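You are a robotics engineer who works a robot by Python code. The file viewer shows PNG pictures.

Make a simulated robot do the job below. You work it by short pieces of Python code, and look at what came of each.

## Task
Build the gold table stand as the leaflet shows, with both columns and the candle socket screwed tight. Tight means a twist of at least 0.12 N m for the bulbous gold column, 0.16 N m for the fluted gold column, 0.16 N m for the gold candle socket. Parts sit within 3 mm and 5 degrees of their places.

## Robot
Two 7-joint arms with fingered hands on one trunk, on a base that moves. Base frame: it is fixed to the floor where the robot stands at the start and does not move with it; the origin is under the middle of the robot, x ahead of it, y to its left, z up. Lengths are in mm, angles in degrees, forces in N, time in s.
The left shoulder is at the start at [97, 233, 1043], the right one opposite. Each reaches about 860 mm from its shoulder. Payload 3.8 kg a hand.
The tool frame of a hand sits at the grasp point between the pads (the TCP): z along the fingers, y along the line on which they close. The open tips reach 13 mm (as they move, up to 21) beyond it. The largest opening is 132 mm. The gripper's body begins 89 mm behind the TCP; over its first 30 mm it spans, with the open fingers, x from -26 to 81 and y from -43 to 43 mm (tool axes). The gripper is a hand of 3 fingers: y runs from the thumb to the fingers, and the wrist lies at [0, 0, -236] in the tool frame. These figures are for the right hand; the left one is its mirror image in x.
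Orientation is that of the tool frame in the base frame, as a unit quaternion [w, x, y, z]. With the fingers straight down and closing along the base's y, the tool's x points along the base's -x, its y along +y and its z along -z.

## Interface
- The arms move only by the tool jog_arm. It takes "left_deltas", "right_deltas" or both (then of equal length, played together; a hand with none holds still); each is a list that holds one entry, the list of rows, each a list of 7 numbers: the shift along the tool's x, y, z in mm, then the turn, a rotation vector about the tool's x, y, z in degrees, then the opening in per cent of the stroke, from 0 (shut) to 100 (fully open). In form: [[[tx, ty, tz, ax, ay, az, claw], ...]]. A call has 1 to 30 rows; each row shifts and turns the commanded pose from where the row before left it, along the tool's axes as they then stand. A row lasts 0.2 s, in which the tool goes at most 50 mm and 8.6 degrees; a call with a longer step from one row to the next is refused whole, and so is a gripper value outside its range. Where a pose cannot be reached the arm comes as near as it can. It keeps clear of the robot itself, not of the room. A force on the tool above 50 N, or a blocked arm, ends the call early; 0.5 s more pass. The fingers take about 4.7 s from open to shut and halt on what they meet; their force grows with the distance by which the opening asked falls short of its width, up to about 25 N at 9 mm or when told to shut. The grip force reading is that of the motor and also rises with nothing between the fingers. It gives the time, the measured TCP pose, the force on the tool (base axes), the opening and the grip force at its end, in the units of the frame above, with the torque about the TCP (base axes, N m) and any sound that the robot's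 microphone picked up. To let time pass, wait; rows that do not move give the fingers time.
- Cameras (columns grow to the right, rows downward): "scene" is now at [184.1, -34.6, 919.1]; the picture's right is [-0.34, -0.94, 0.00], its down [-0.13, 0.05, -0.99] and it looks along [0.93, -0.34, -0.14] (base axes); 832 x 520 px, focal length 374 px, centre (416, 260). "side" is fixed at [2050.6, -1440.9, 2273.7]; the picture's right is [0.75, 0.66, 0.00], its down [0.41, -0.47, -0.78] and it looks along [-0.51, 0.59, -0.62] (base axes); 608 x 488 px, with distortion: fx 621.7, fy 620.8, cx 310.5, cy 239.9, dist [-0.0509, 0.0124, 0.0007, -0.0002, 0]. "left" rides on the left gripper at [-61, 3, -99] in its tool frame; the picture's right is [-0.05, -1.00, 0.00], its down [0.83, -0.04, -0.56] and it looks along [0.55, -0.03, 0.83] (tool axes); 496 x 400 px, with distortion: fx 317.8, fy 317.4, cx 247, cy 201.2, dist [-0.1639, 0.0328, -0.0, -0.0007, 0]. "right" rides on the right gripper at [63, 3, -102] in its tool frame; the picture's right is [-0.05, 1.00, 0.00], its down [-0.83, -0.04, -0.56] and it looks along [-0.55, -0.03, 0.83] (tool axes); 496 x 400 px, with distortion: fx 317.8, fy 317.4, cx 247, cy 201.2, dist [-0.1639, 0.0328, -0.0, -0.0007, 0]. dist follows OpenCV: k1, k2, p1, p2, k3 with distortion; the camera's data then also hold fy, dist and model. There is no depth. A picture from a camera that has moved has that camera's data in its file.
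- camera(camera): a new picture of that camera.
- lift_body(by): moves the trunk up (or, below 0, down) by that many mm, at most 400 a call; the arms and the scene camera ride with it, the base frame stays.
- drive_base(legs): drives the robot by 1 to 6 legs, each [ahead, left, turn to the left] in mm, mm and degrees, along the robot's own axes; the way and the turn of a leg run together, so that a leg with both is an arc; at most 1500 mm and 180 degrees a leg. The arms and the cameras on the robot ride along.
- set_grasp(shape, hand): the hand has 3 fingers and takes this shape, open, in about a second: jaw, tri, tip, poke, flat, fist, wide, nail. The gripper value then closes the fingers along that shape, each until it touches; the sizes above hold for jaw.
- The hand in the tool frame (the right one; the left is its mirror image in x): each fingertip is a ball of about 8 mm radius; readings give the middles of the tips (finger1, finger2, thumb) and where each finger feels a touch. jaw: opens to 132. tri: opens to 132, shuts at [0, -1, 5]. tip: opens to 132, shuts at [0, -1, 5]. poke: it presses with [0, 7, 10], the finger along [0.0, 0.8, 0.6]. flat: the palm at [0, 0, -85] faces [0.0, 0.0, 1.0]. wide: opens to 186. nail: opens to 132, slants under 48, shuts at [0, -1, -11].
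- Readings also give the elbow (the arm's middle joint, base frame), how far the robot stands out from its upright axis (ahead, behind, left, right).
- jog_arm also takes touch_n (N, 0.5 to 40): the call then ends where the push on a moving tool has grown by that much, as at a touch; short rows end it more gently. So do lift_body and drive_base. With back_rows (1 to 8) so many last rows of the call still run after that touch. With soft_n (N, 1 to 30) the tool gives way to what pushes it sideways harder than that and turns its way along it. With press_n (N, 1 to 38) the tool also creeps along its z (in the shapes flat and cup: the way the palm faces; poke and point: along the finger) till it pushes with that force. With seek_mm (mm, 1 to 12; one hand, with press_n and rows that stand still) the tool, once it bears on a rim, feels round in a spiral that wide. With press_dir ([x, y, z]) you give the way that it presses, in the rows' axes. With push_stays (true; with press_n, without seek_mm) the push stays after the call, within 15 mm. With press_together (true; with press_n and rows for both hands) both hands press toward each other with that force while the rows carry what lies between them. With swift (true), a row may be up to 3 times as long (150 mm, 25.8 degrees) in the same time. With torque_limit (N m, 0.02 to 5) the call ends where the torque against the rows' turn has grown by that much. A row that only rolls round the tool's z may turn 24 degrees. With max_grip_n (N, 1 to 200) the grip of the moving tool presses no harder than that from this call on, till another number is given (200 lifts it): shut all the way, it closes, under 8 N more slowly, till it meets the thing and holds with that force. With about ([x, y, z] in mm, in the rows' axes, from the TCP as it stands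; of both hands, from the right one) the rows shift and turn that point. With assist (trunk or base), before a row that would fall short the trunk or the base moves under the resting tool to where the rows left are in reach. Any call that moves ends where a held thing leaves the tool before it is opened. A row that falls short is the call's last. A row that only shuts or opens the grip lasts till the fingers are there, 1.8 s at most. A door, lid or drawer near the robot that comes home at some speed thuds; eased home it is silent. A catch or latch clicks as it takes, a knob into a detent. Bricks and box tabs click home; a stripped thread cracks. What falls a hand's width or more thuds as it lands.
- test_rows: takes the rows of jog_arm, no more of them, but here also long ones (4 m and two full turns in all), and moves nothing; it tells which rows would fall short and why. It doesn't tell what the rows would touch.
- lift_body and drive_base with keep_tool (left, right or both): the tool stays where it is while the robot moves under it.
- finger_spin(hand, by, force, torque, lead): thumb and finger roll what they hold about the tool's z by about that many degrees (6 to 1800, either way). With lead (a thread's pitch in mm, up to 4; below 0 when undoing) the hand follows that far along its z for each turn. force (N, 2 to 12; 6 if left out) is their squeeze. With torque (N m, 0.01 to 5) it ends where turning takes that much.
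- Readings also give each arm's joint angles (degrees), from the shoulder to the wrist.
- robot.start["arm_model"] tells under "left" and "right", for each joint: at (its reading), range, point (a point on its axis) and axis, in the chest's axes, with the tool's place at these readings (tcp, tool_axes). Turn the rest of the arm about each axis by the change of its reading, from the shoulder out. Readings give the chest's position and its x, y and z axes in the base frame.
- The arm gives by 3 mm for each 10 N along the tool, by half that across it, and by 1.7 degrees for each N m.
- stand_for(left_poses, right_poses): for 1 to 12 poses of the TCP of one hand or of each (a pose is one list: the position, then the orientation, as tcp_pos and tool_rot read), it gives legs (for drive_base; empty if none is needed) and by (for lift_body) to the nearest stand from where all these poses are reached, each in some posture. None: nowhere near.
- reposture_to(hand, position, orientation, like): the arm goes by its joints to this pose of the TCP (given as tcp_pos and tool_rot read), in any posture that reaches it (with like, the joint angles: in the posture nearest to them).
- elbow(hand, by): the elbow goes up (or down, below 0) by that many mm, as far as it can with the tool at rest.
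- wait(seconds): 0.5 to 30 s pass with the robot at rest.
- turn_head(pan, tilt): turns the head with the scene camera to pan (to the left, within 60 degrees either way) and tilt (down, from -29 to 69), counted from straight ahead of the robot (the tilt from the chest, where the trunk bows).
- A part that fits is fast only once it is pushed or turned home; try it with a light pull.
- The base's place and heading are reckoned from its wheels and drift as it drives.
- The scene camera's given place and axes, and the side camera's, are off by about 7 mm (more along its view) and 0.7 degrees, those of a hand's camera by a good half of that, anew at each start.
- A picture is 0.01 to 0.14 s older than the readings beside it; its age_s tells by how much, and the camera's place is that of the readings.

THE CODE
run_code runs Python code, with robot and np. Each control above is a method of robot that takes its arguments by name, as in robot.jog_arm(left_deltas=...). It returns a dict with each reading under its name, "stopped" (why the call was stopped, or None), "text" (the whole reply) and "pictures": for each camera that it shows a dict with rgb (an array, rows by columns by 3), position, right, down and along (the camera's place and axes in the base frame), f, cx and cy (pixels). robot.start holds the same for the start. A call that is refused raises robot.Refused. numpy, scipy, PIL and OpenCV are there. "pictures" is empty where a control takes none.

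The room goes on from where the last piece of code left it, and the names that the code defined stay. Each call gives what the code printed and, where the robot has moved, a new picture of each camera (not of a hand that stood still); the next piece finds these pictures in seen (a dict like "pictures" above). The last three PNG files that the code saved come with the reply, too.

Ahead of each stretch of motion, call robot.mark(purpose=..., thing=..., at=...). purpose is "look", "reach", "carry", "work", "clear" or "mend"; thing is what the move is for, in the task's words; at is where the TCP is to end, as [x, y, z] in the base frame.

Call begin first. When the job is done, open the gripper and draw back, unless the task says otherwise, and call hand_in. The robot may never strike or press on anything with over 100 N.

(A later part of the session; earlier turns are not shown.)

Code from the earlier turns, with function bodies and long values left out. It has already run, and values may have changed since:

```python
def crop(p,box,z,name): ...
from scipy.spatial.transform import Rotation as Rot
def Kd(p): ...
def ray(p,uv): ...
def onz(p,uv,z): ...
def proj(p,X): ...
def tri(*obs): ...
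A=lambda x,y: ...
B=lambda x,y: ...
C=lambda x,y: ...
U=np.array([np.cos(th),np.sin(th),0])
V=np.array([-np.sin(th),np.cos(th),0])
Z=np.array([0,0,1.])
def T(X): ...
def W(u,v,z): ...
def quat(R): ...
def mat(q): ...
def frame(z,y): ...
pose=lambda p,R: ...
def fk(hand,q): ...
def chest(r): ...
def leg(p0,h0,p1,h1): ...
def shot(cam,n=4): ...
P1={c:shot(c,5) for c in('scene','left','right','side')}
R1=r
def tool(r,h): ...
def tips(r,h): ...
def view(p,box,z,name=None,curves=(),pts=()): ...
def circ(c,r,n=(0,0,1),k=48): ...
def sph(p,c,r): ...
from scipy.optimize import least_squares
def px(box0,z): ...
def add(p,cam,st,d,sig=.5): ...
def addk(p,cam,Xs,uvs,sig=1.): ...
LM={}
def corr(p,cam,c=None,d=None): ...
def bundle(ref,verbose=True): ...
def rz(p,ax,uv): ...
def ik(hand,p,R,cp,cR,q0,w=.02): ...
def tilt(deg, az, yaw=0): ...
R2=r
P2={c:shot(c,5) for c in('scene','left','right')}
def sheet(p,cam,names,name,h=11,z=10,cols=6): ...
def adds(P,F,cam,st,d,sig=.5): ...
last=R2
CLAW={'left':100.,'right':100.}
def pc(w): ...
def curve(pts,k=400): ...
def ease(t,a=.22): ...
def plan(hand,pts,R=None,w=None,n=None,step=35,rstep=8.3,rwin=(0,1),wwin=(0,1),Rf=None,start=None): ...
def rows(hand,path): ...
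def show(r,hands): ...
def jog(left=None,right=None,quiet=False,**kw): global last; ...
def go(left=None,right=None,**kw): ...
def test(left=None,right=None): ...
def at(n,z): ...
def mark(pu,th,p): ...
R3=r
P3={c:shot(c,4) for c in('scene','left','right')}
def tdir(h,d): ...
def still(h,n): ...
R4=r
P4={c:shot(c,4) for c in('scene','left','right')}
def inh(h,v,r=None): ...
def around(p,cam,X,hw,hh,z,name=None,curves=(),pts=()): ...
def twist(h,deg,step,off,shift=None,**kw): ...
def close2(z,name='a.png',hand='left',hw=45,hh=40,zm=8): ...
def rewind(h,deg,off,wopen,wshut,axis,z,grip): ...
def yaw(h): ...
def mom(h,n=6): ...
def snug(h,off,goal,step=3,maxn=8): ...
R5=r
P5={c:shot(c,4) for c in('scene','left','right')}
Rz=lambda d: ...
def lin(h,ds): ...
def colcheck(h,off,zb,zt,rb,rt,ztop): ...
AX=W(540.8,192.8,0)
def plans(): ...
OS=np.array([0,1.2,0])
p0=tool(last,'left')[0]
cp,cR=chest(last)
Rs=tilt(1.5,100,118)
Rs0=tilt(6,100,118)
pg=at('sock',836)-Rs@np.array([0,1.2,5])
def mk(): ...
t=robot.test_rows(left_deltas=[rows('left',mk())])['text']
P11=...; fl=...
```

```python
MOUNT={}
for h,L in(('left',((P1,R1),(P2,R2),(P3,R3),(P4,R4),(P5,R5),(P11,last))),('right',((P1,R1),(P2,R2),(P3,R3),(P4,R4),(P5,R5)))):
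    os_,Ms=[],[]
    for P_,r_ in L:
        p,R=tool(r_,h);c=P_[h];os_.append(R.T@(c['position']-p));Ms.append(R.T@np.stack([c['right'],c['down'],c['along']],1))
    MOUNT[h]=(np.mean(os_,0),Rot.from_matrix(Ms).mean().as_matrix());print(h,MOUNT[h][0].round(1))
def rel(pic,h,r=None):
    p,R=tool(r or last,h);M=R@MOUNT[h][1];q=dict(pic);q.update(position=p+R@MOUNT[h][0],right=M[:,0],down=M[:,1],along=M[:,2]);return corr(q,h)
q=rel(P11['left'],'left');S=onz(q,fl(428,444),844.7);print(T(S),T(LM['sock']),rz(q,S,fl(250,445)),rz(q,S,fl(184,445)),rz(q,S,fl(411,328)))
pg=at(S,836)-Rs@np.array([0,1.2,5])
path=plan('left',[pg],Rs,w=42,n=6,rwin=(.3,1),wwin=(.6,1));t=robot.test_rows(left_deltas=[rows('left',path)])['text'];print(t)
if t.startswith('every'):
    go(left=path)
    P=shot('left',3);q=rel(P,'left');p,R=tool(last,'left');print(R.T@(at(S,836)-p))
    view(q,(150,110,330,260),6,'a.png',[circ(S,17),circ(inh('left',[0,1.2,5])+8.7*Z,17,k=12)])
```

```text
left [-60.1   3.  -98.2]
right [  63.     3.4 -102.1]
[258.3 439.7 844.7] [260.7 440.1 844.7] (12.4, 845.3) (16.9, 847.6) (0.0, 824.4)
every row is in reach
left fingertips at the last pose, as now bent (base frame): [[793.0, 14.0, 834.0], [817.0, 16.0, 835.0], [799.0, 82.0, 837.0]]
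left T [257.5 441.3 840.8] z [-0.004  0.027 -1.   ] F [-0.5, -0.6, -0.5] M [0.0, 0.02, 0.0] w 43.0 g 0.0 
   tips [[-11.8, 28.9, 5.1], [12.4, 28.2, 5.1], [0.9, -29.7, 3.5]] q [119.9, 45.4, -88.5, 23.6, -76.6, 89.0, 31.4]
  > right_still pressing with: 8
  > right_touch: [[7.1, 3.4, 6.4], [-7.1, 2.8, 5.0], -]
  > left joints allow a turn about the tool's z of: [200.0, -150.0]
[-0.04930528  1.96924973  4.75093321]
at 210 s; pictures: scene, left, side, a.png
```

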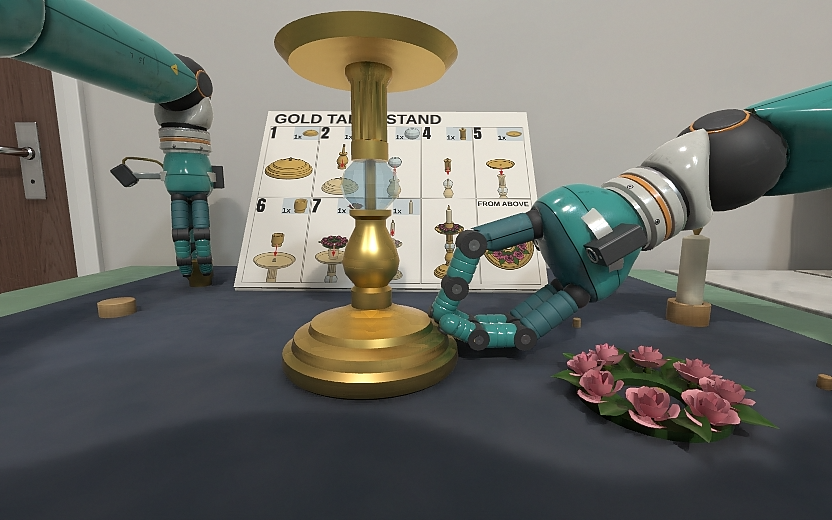

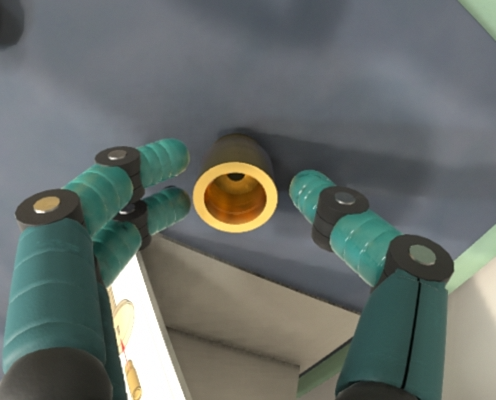

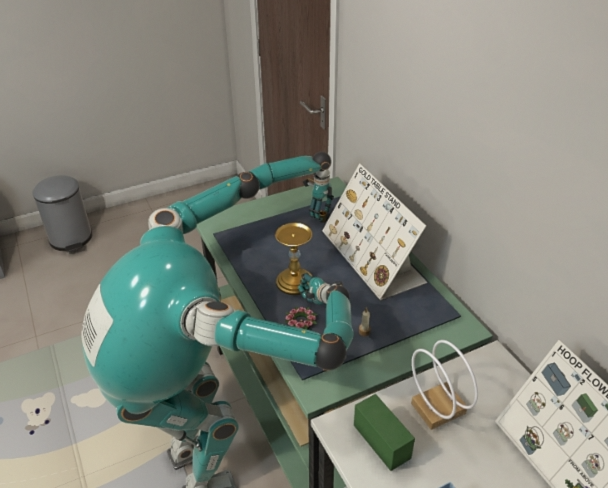

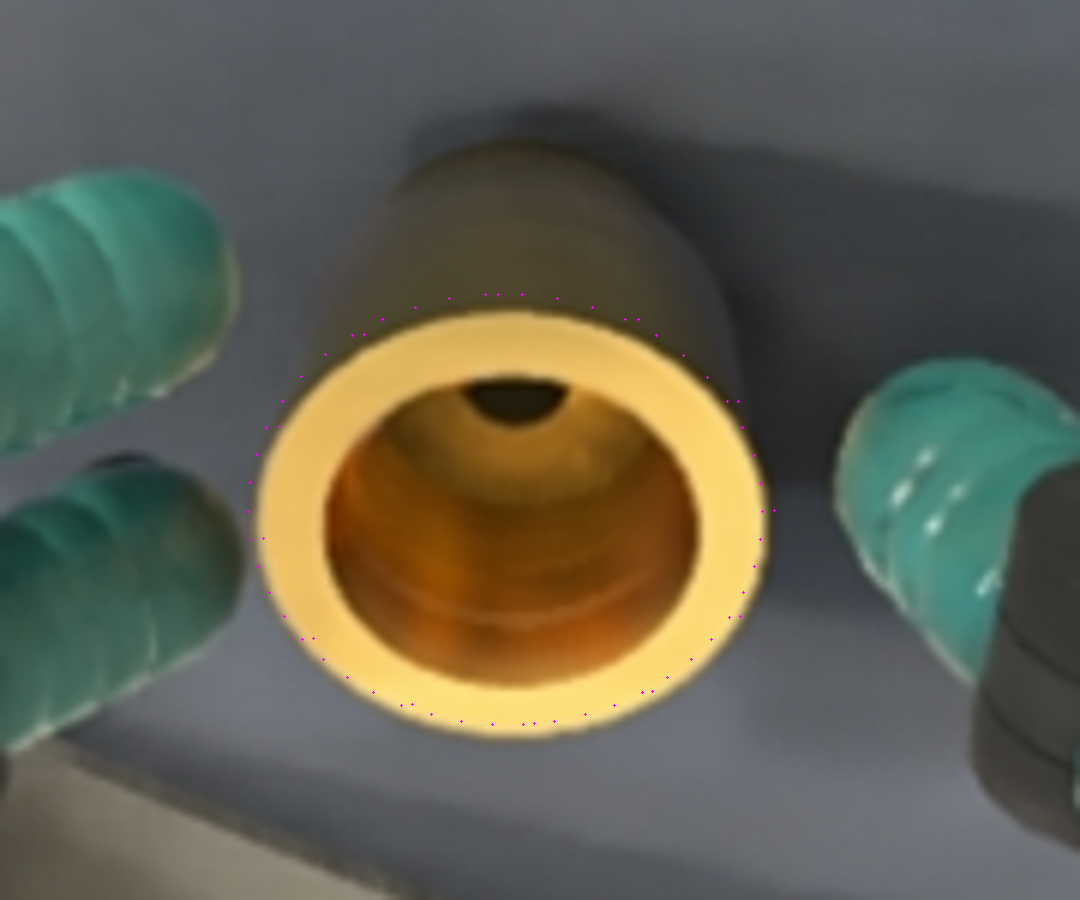

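```python
r=jog(left=[[0,0,0,0,0,0,pc(16)]],max_grip_n=18)
p0,R0=tool(last,'left');Rsp=tilt(0,0,178);pp=at(AX,1026.3+33.1+32)-Rsp@OS
path=plan('left',[p0+22*Z,p0+45*Z-30*V,W(280,290,1100),pp+25*Z-20*U,pp],Rsp,n=24,rwin=(.25,.9));print([T(q).tolist() for q,_,_ in path])
t=robot.test_rows(left_deltas=[rows('left',path)])['text'];print(t)
if t.startswith('every') and r['left_grip_force']>8:
    mark('carry','gold candle socket',pp)
    r=go(left=path)
    P12=shot('left',4);q=rel(P12,'left')
    view(q,(110,0,370,260),4.5,'a.png',[circ(at(AX,1026.3),3,k=16),circ(at(AX,1022.5),60,k=120),circ(inh('left',[0,1.2,-3.9]),16.9)])
```

```text
left T [257.5 441.3 840.4] z [-0.004  0.027 -1.   ] F [-0.7, 0.6, 0.2] M [-0.02, 0.02, 0.02] w 27.0 g 12.5 
   tips [[-12.6, 19.1, 5.0], [11.8, 21.3, 5.0], [-0.2, -21.2, 2.6]] q [119.9, 45.4, -88.5, 23.7, -76.7, 89.0, 31.4]
  > left_mean force: [-0.4, -0.03, 0.16]
  > left_touch: [[-6.9, 15.0, 5.2], [9.8, 17.2, 5.1], [0.5, -15.7, 2.3]]
  > right_mean force: [0.71, 0.48, 7.72]
  > right_still pressing with: 8
  > right_touch: [[7.2, 2.8, 6.1], [-7.2, 2.5, 5.6], -]
  > left joints allow a turn about the tool's z of: [200.0, -150.0]
[[257.5, 441.3, 843.2], [257.5, 440.2, 851.5], [257.5, 435.0, 864.5], [257.7, 421.5, 878.6], [259.3, 406.7, 899.0], [261.7, 391.0, 923.7], [264.2, 375.8, 949.0], [266.8, 361.0, 974.6], [269.7, 346.4, 1000.2], [275.3, 331.2, 1025.0], [285.2, 315.5, 1048.0], [299.8, 299.5, 1068.1], [319.0, 283.9, 1084.3], [341.8, 269.2, 1096.1], [367.1, 255.9, 1103.7], [393.9, 243.9, 1107.7], [421.3, 232.8, 1109.4], [448.9, 221.9, 1110.2], [476.4, 211.5, 1109.6], [500.1, 203.1, 1107.4], [518.4, 197.3, 1103.5], [531.0, 194.0, 1098.4], [537.7, 192.9, 1093.5], [539.6, 192.8, 1091.4]]
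every row is in reach
left fingertips at the last pose, as now bent (base frame): [[979.0, -308.0, 1088.0], [992.0, -288.0, 1087.0], [948.0, -281.0, 1089.0]]
left T [ 538.   192.8 1092.4] z [ 0.006 -0.002 -1.   ] F [0.0, -0.1, -0.2] M [-0.01, 0.0, 0.02] w 26.6 g 12.9 
   tips [[-12.6, 19.1, 5.0], [11.8, 21.3, 5.0], [-0.2, -21.2, 2.6]] q [156.5, 50.8, -87.0, 84.4, -52.8, 101.1, 156.3]
  > left_touch: [[-7.4, 15.1, 4.9], [10.1, 17.3, 6.0], [1.4, -14.6, 3.6]]
  > right_still pressing with: 8
  > right_touch: [-, [-6.6, 2.9, 5.6], -]
  > left joints allow a turn about the tool's z of: [330.0, -20.0]
at 216 s; pictures: scene, left, side, a.png
```

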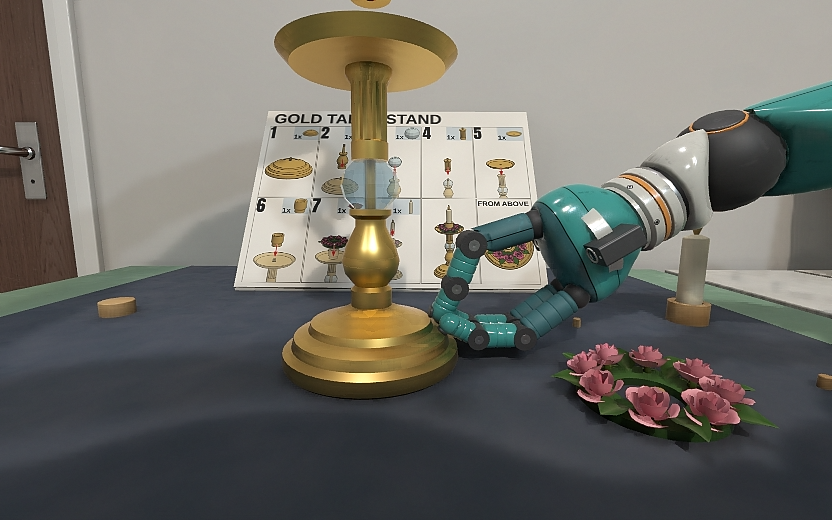

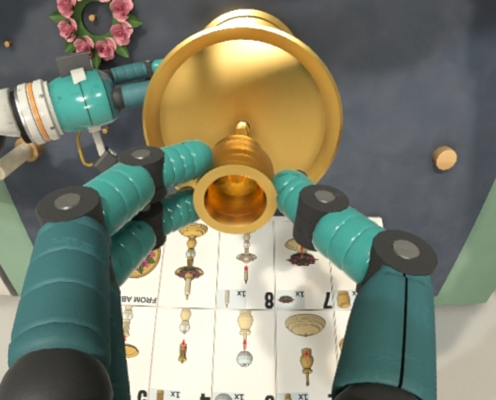

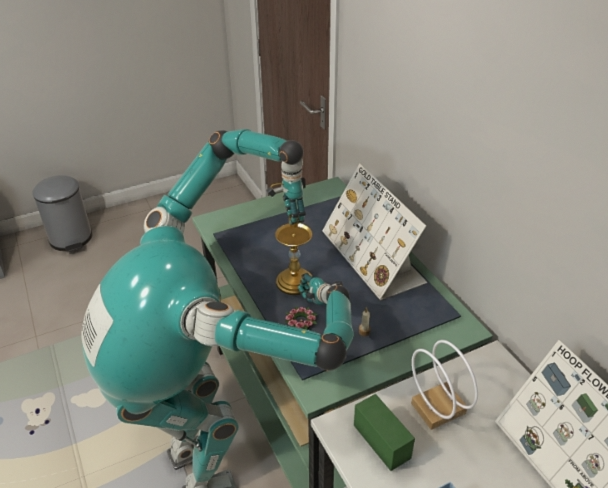

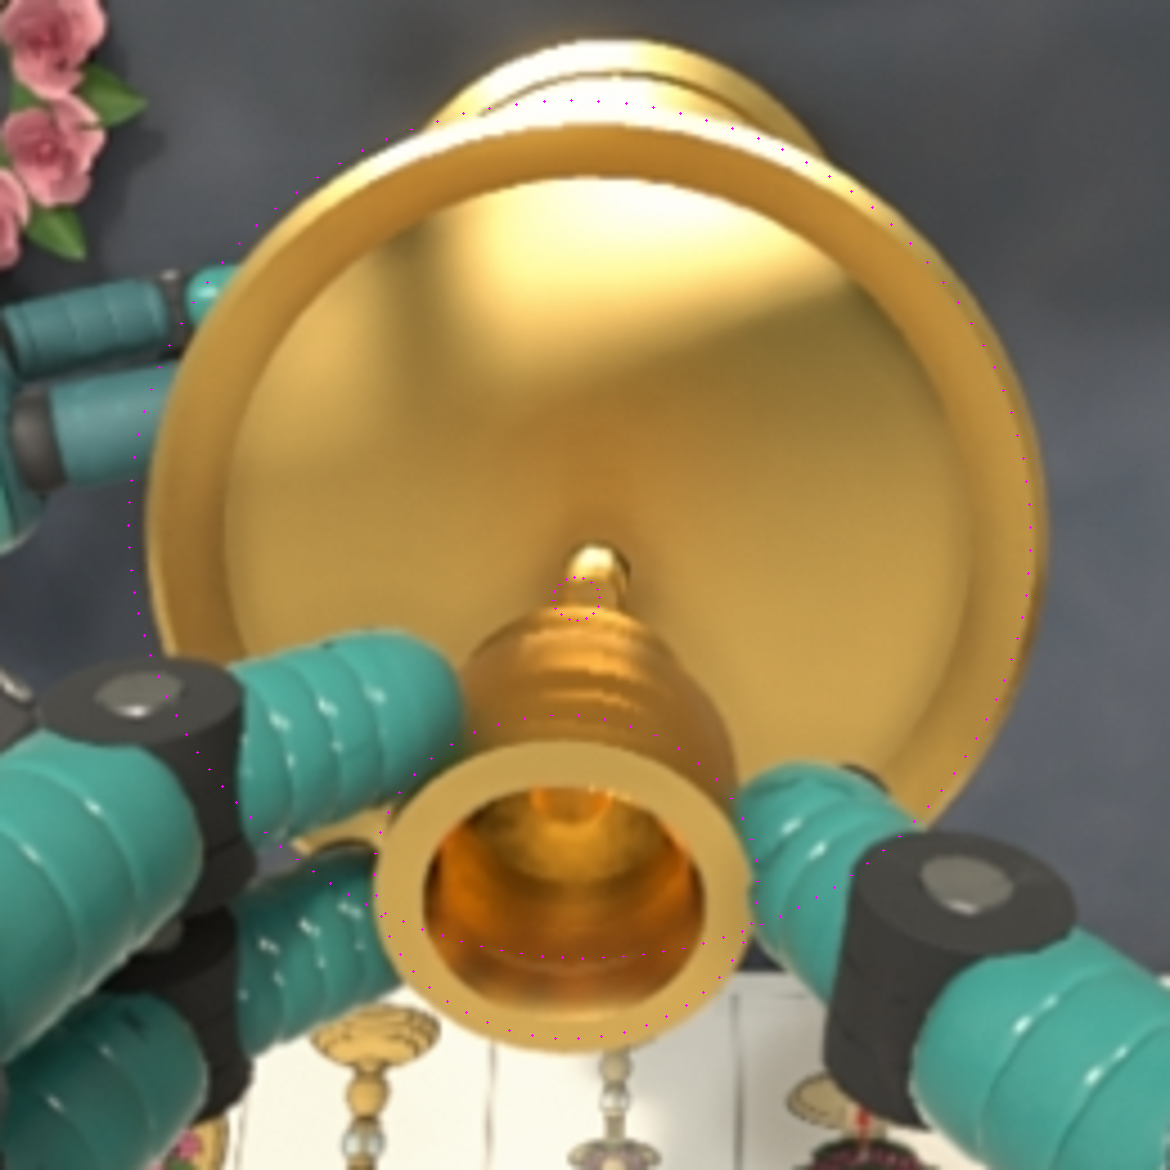

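```python
f=px((110,0),4.5);p,R=tool(last,'left')
def fitcirc(q,uvs,r,c0,n=Z,zfix=None,zs=.7):
    def res(c):
        out=[]
        for uv in uvs:
            o,v=ray(q,uv);X=o+v*((c-o)@n)/(v@n);out.append((np.linalg.norm(X-c)-r)/.15)
        if zfix is not None: out.append((c[2]-zfix)/zs)
        return out
    return least_squares(res,np.array(c0,float)).x
n=R@(R0.T@Z);print('axis',np.array([U,V,Z])@n)
top=fitcirc(q,[f(376,890),f(753,897),f(564,741),f(564,1054)],16.9,p,n,p[2]+4.1);print('top',T(top),R.T@(top-p))
bot=top-36.5*n;print('bottom',T(bot),R.T@(bot-p))
st=onz(q,f(593,598),1026.3);print('stud',T(st))
dc=fitcirc(q,[f(146,520),f(1047,530),f(245,262),f(925,245),f(925,818),f(400,147),f(830,166)],60,at(AX,1022.5));print('dish',T(dc))
view(q,(190,100,290,245),8,'a.png',[circ(top,16.9,n),circ(bot,13.6,n),circ(top-20*n,16.9,n),circ(top-20.3*n,4,n,16),circ(st,3,k=16)])
Ps=shot('scene',4);view(corr(Ps,'scene'),(330,-10,410,80),10,'b.png',[circ(bot,13.6,n),circ(at(AX,1014),15.9),circ(at(AX,1059),4,k=16)]);
```

```text
axis [-0.03132839  0.01184132  0.999439  ]
top [ 539.3  195.2 1095.9] [ 2.44784134  1.22736176 -3.4673516 ]
bottom [ 540.5  194.7 1059.4] [ 2.11074652  2.16093931 33.01915002]
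stud [ 538.6  192.6 1026.3]
dish [ 538.6  193.  1021.1]
at 216 s; pictures: a.png, b.png
```

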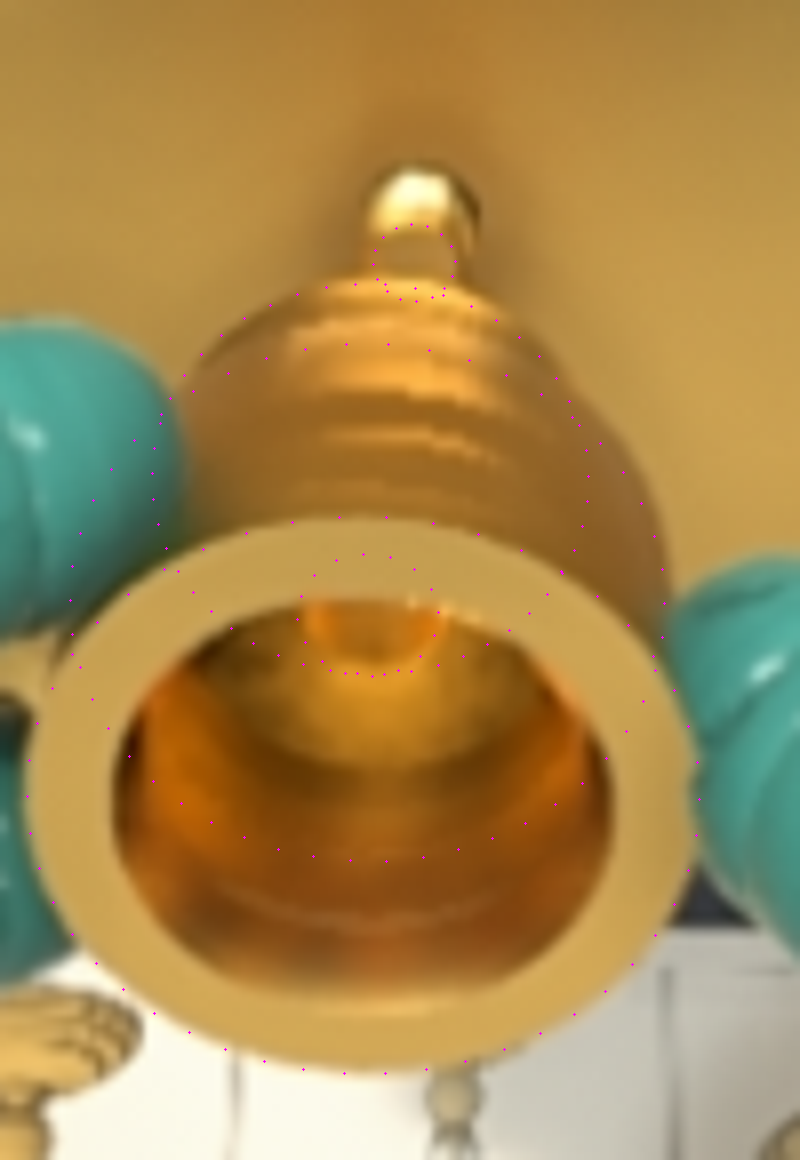

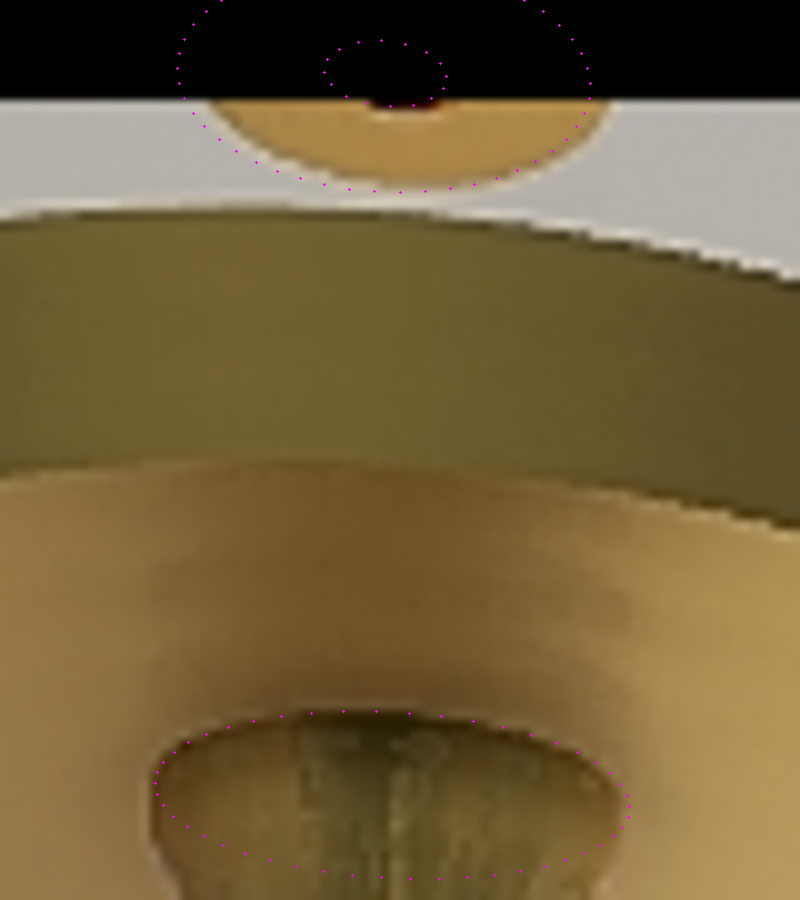

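```python
nS=R.T@n;bS=R.T@(bot-p)
Rc=Rot.from_rotvec(np.cross(n,Z)).as_matrix()@R
tgt=at(bot-1.6*U-1.8*V,1026.3+2)-Rc@bS
mark('carry','gold candle socket',tgt-5.7*Z)
go(left=plan('left',[tgt+10*Z,tgt],Rc,n=5,rwin=(0,.7)))
P=shot('left',3);q=rel(P,'left');p,R=tool(last,'left');bot=p+R@bS;print(T(bot))
view(q,(110,0,370,260),4.5,'a.png',[circ(at(bot,1021.3),60,k=120),circ(bot+36.5*Z,16.9),circ(bot,13.6)]);
```

```text
left T [ 538.9  191.  1061.3] z [-0.032  0.007 -0.999] F [0.3, 0.0, -0.9] M [-0.02, -0.01, 0.02] w 26.9 g 12.5 
   tips [[-12.6, 19.1, 5.0], [11.8, 21.3, 5.0], [-0.1, -20.8, 3.7]] q [156.0, 51.1, -89.7, 89.3, -54.1, 97.6, 157.9]
  > left_touch: [[-7.0, 14.8, 5.6], [10.4, 16.6, 5.1], [0.8, -15.2, 3.5]]
  > right_still pressing with: 8
  > right_touch: [[6.9, 3.2, 5.7], [-7.0, 1.6, 5.7], -]
  > left joints allow a turn about the tool's z of: [340.0, -20.0]
[ 540.1  193.2 1028.2]
at 217 s; pictures: scene, left, side, a.png
```

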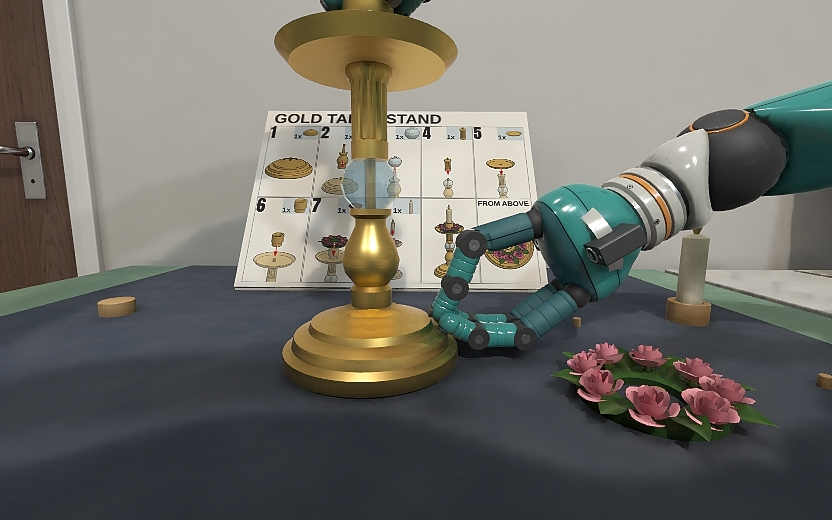

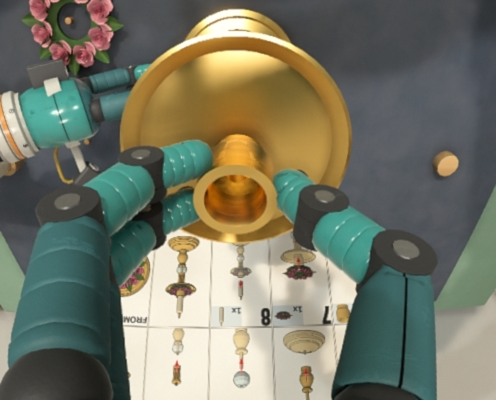

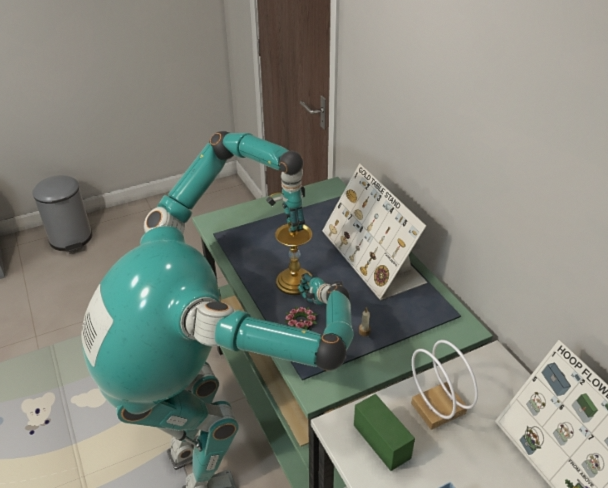

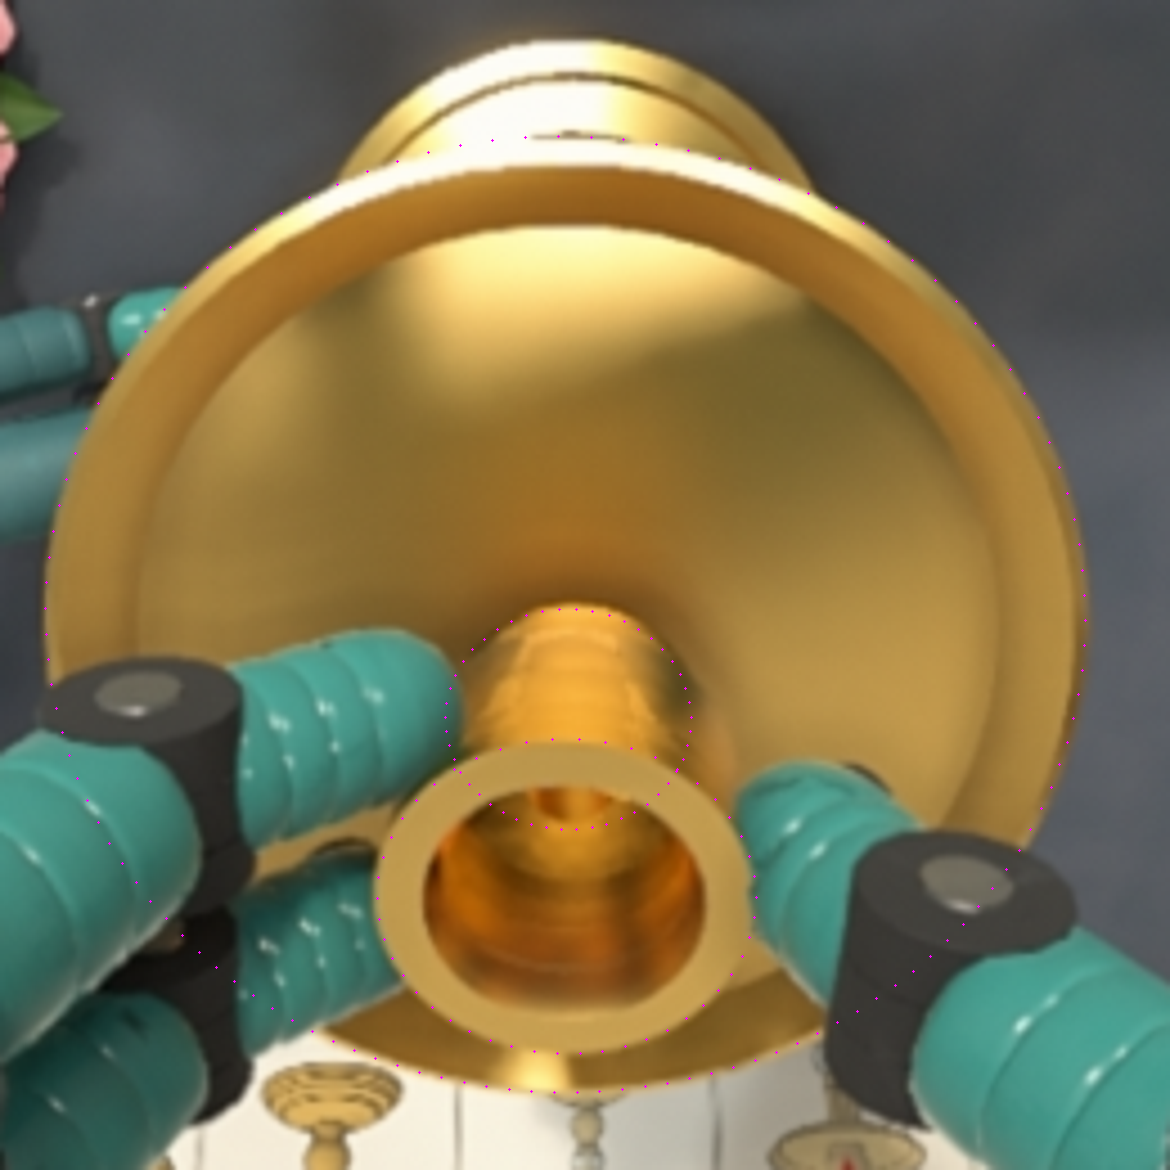

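```python
r=jog(left=lin('left',[-2*Z-.3*V,-1.5*Z])+still('left',3),press_n=3,press_dir=tdir('left',-Z))
def sockview(name='a.png'):
    P=shot('left',3);q=rel(P,'left');p,R=tool(last,'left');bot=p+R@bS;print(T(bot))
    view(q,(110,0,370,260),4,name,[circ(at(bot,1021.3),60,k=120),circ(bot+36.5*Z,16.9),circ(bot,13.6)]);return q
sockview();
```

```text
left T [ 538.6  189.5 1055. ] z [-0.026  0.011 -1.   ] F [-0.5, 0.4, 3.1] M [-0.04, -0.04, 0.02] w 26.9 g 18.3 
   tips [[-12.6, 19.1, 5.0], [12.1, 21.1, 4.6], [-0.4, -20.2, 3.6]] q [155.3, 51.4, -89.8, 90.7, -54.7, 96.4, 158.6]
  > left_mean force: [0.0, 0.45, 1.47]
  > left_touch: [[-6.5, 14.9, 4.5], [10.3, 15.6, 5.4], [1.1, -15.2, 3.3]]
  > right_mean force: [0.56, -1.51, 7.6]
  > right_still pressing with: 8
  > right_touch: [-, [-6.7, 2.2, 6.4], -]
  > left joints allow a turn about the tool's z of: [340.0, -20.0]
[ 540.   191.9 1022. ]
at 219 s; pictures: scene, left, side, a.png
```

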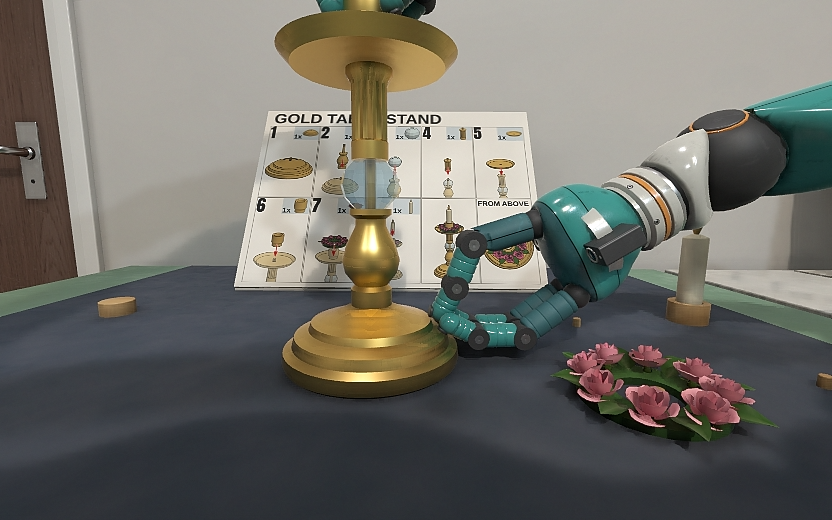

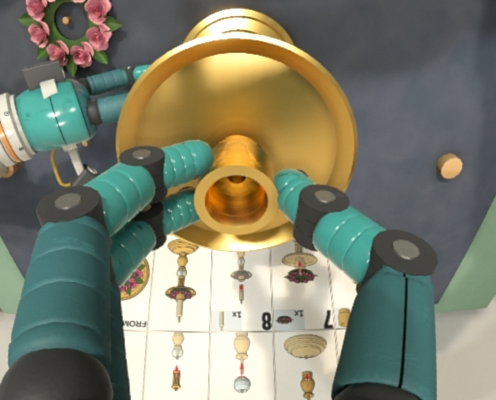

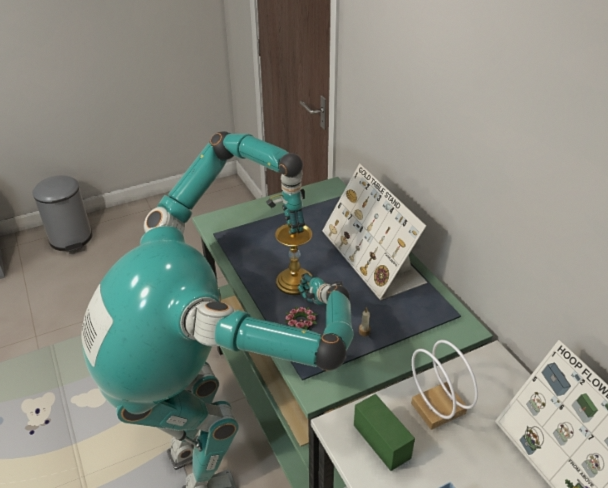

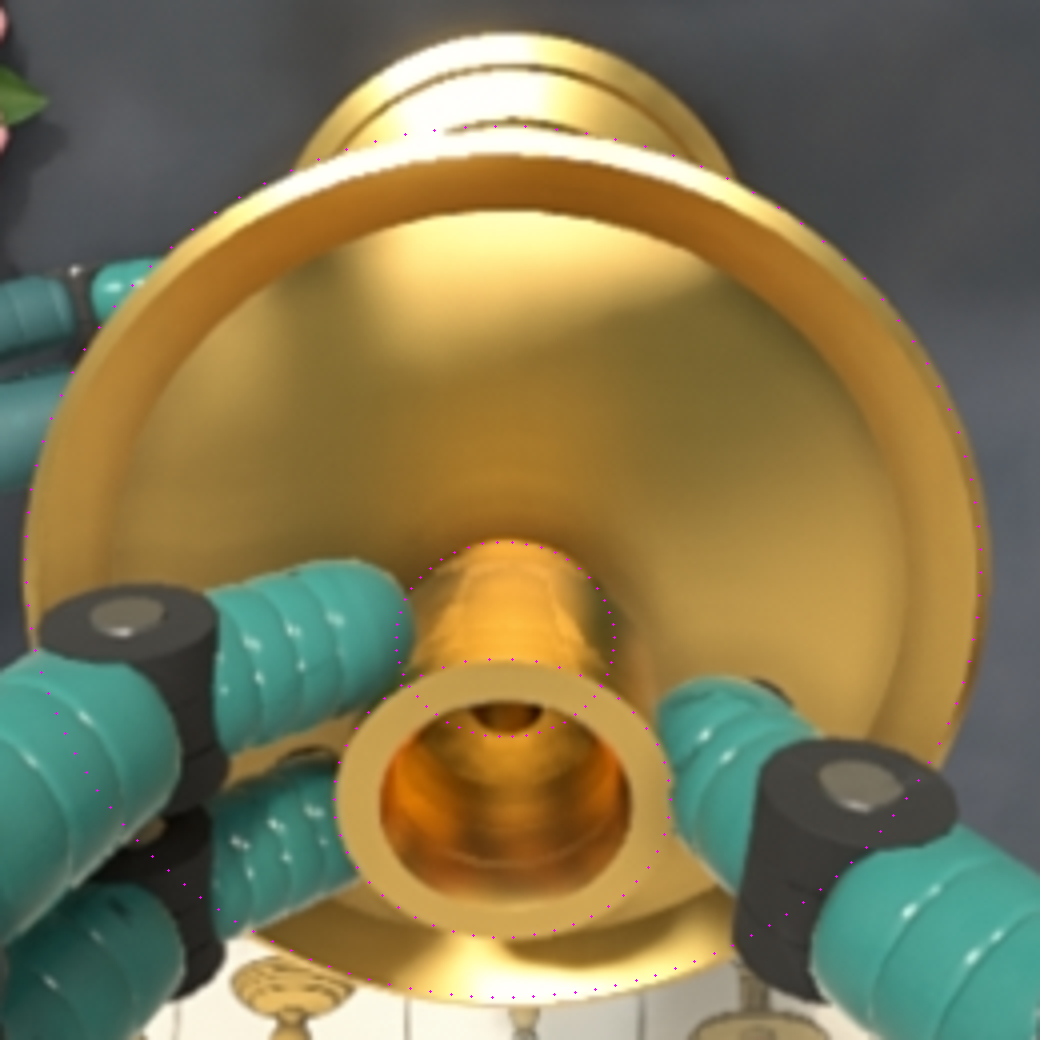

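```python
mark('work','gold candle socket',at(AX,1050))
d=np.array(tdir('left',-Z));rs=[[0,0,0,*map(float,8.4*d),CLAW['left']] for _ in range(30)]
r=jog(left=rs,about=[float(x) for x in bS],press_n=3,press_dir=[float(x) for x in d],torque_limit=0.15);print(yaw('left'))
sockview();
```

```text
left T [ 543.8  191.8 1052. ] z [-0.004 -0.025 -1.   ] F [0.7, 1.9, 2.6] M [0.05, -0.01, 0.01] w 26.9 g 17.8 
   tips [[-12.1, 17.3, 4.9], [12.1, 21.1, 4.6], [-0.4, -20.2, 3.6]] q [132.8, 44.5, -55.2, 88.2, -70.7, 116.4, -84.2]
  > left_touch: [[-7.3, 14.2, 5.2], [9.9, 15.8, 4.7], [0.8, -15.5, 3.5]]
  > right_still pressing with: 8
  > right_touch: [-, [-7.1, 2.5, 5.8], -]
  > left joints allow a turn about the tool's z of: [80.0, -270.0]
-74.5
[ 541.   192.5 1019. ]
at 225 s; pictures: scene, left, side, a.png
```

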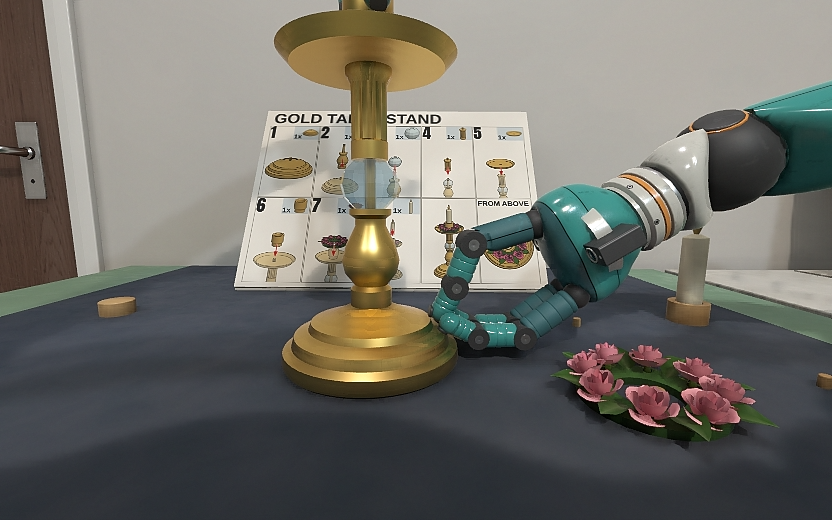

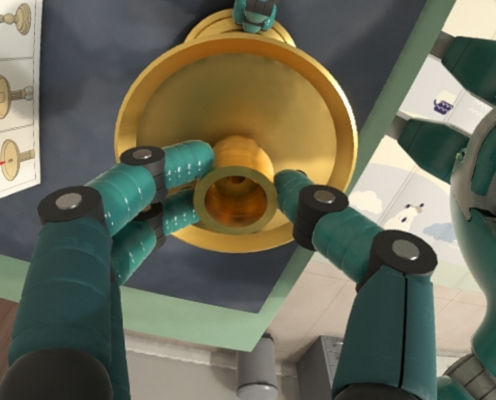

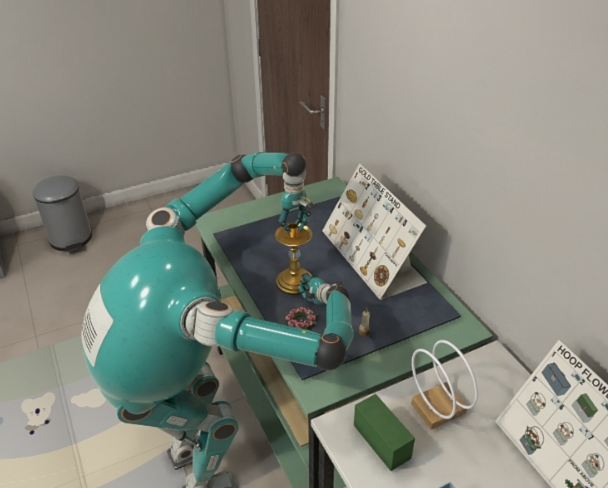

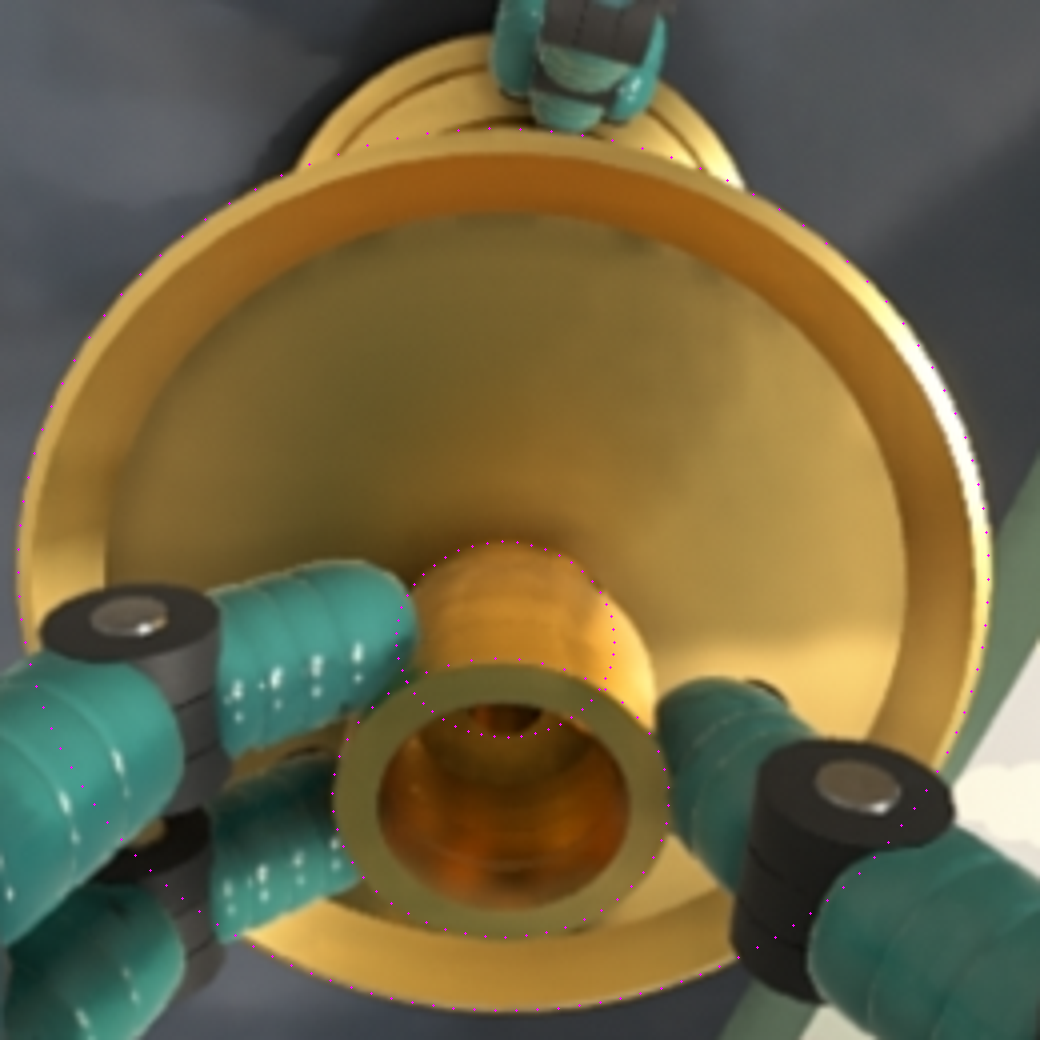

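```python
OS=np.array([0,1.0,0]);AX=W(540.4,192.4,0)
r=rewind('left',255,OS,38,16,AX,1053,16);print(yaw('left'))
r=twist('left',335,17,OS,press_n=2,torque_limit=0.15);print(yaw('left'))
if not r['stopped'] and np.linalg.norm(r['left_wrist_force'][:2])<4:
    r=rewind('left',338,OS,38,16,AX,1052,16);print(yaw('left'))
    r=twist('left',338,17,OS,press_n=2,torque_limit=0.15);print(yaw('left'))
bS=np.array([0,1,33.]);q=sockview()
```

```text
left T [ 537.7  192.7 1052.7] z [-0.002 -0.003 -1.   ] F [-0.4, 1.0, 0.6] M [0.0, -0.02, -0.01] w 25.4 g 15.5 
   tips [[-12.4, 20.5, 5.2], [12.6, 20.7, 5.6], [-0.7, -21.4, 4.9]] q [158.9, 51.9, -96.3, 90.3, -50.7, 92.3, 158.1]
  > left_touch: [[-8.5, 15.6, 4.4], [8.7, 15.2, 5.3], [-0.1, -14.7, 3.9]]
  > right_still pressing with: 8
  > right_touch: [[7.4, 2.9, 5.6], [-7.3, 2.3, 5.9], -]
  > left joints allow a turn about the tool's z of: [340.0, -20.0]
-179.2
left T [ 538.1  192.5 1050.7] z [-0.002  0.001 -1.   ] F [-2.0, -0.1, 1.4] M [-0.01, -0.03, 0.08] w 25.5 g 16.4 
   tips [[-12.4, 20.5, 5.2], [12.6, 20.7, 5.6], [-0.7, -21.4, 4.9]] q [131.8, 45.3, -54.1, 90.3, -72.0, 116.3, -163.3]
  > left_touch: [[-9.1, 15.4, 5.0], [8.6, 15.3, 4.9], [0.0, -14.2, 4.2]]
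  > right_still pressing with: 8
  > right_touch: [[7.5, 2.0, 6.3], [-7.4, 2.1, 5.7], -]
  > left joints allow a turn about the tool's z of: [0.0, -350.0]
-154.1
left T [ 539.5  192.8 1051.9] z [ 0.001 -0.006 -1.   ] F [-2.1, 1.5, 0.0] M [0.01, 0.02, -0.05] w 30.5 g 16.1 
   tips [[-12.5, 18.9, 3.0], [11.5, 19.6, 3.5], [-0.2, -22.3, 2.3]] q [159.6, 51.8, -97.3, 90.4, -50.0, 91.6, 160.7]
  > left_touch: [[-8.3, 15.2, 4.2], [9.2, 15.0, 3.5], [-1.1, -15.6, 2.3]]
  > right_still pressing with: 8
  > right_touch: [[8.6, 1.3, 6.0], [-6.9, 1.1, 6.5], -]
  > left joints allow a turn about the tool's z of: [340.0, -10.0]
-176.1
left T [ 538.4  191.7 1050.4] z [-0.002 -0.006 -1.   ] F [-4.1, 1.0, 1.0] M [0.01, -0.03, 0.01] w 29.0 g 16.3 
   tips [[-11.3, 20.3, 3.7], [11.5, 19.6, 3.5], [-0.2, -22.3, 2.3]] q [131.7, 45.1, -53.9, 90.3, -72.0, 116.4, -163.5]
  > left_touch: [[-8.1, 15.2, 4.5], [8.5, 14.6, 4.4], [-1.1, -16.3, 2.9]]
  > right_still pressing with: 8
  > right_touch: [[8.8, 1.3, 6.8], [-6.4, 1.1, 6.0], -]
  > left joints allow a turn about the tool's z of: [0.0, -350.0]
-154.5
[ 539.2  192.  1017.4]
at 245 s; pictures: scene, left, side, a.png
```

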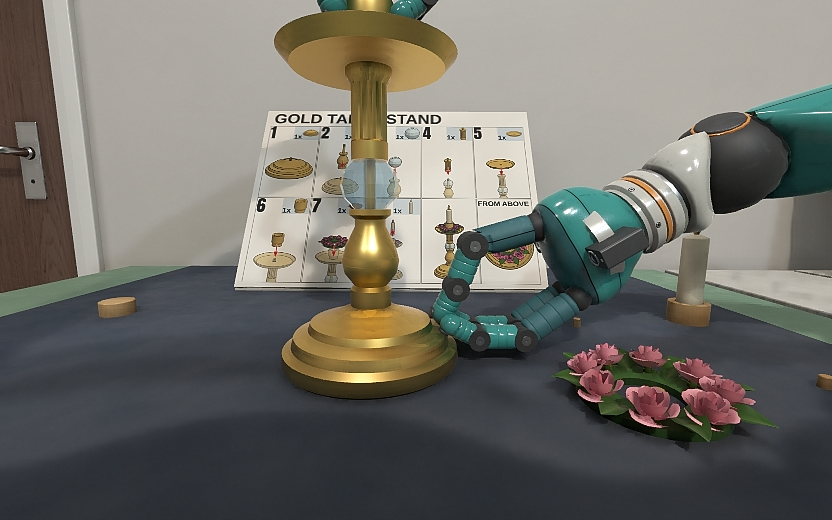

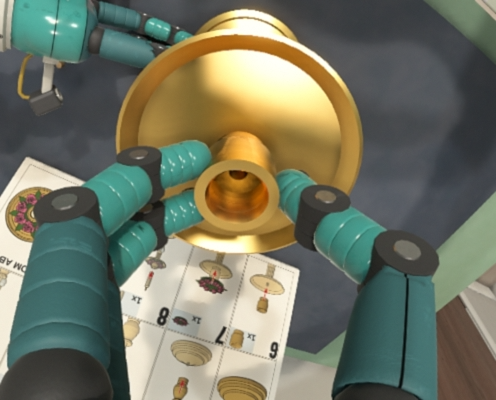

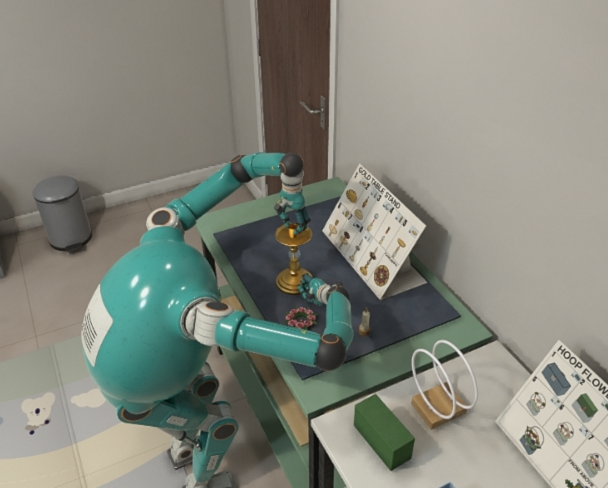

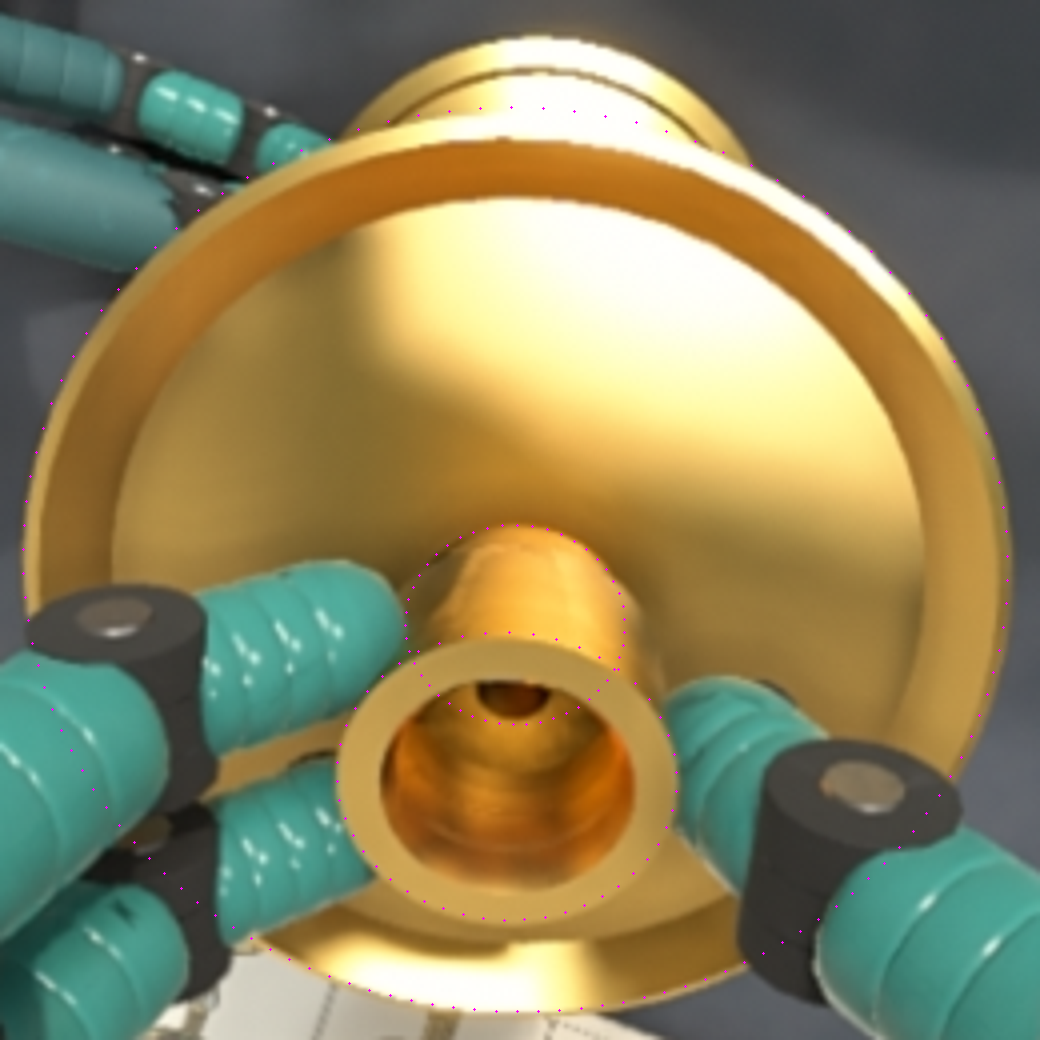

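```python
show(last,['right'])
P=shot('scene',4)
around(P,'scene',at(AX,850)+30*U,170,100,4.5,'a.png',[circ(at(AX,920.3),14.7),circ(at(AX,819.8),64.2,k=120),circ(at(AX,849.6),15)])
Pr=shot('right',4);view(corr(Pr,'right'),(100,60,400,300),4,'b.png');
```

```text
right T [598.8 199.3 836.9] z [-0.863 -0.085 -0.497] F [3.8, -1.3, 7.8] M [0.03, -0.01, -0.01] w 1.0 g 3.5 
   tips [[12.5, -1.3, 2.4], [-11.0, -1.1, 1.7], [0.2, -8.8, 2.9]] q [100.3, 73.7, -80.3, 111.7, 143.6, -33.6, 108.8]
  > left_touch: [[-8.1, 15.2, 4.5], [8.5, 14.6, 4.4], [-1.1, -16.3, 2.9]]
  > right_still pressing with: 8
  > right_touch: [[8.8, 1.3, 6.8], [-6.4, 1.1, 6.0], -]
  > left joints allow a turn about the tool's z of: [0.0, -350.0]
at 245 s; pictures: a.png, b.png
```

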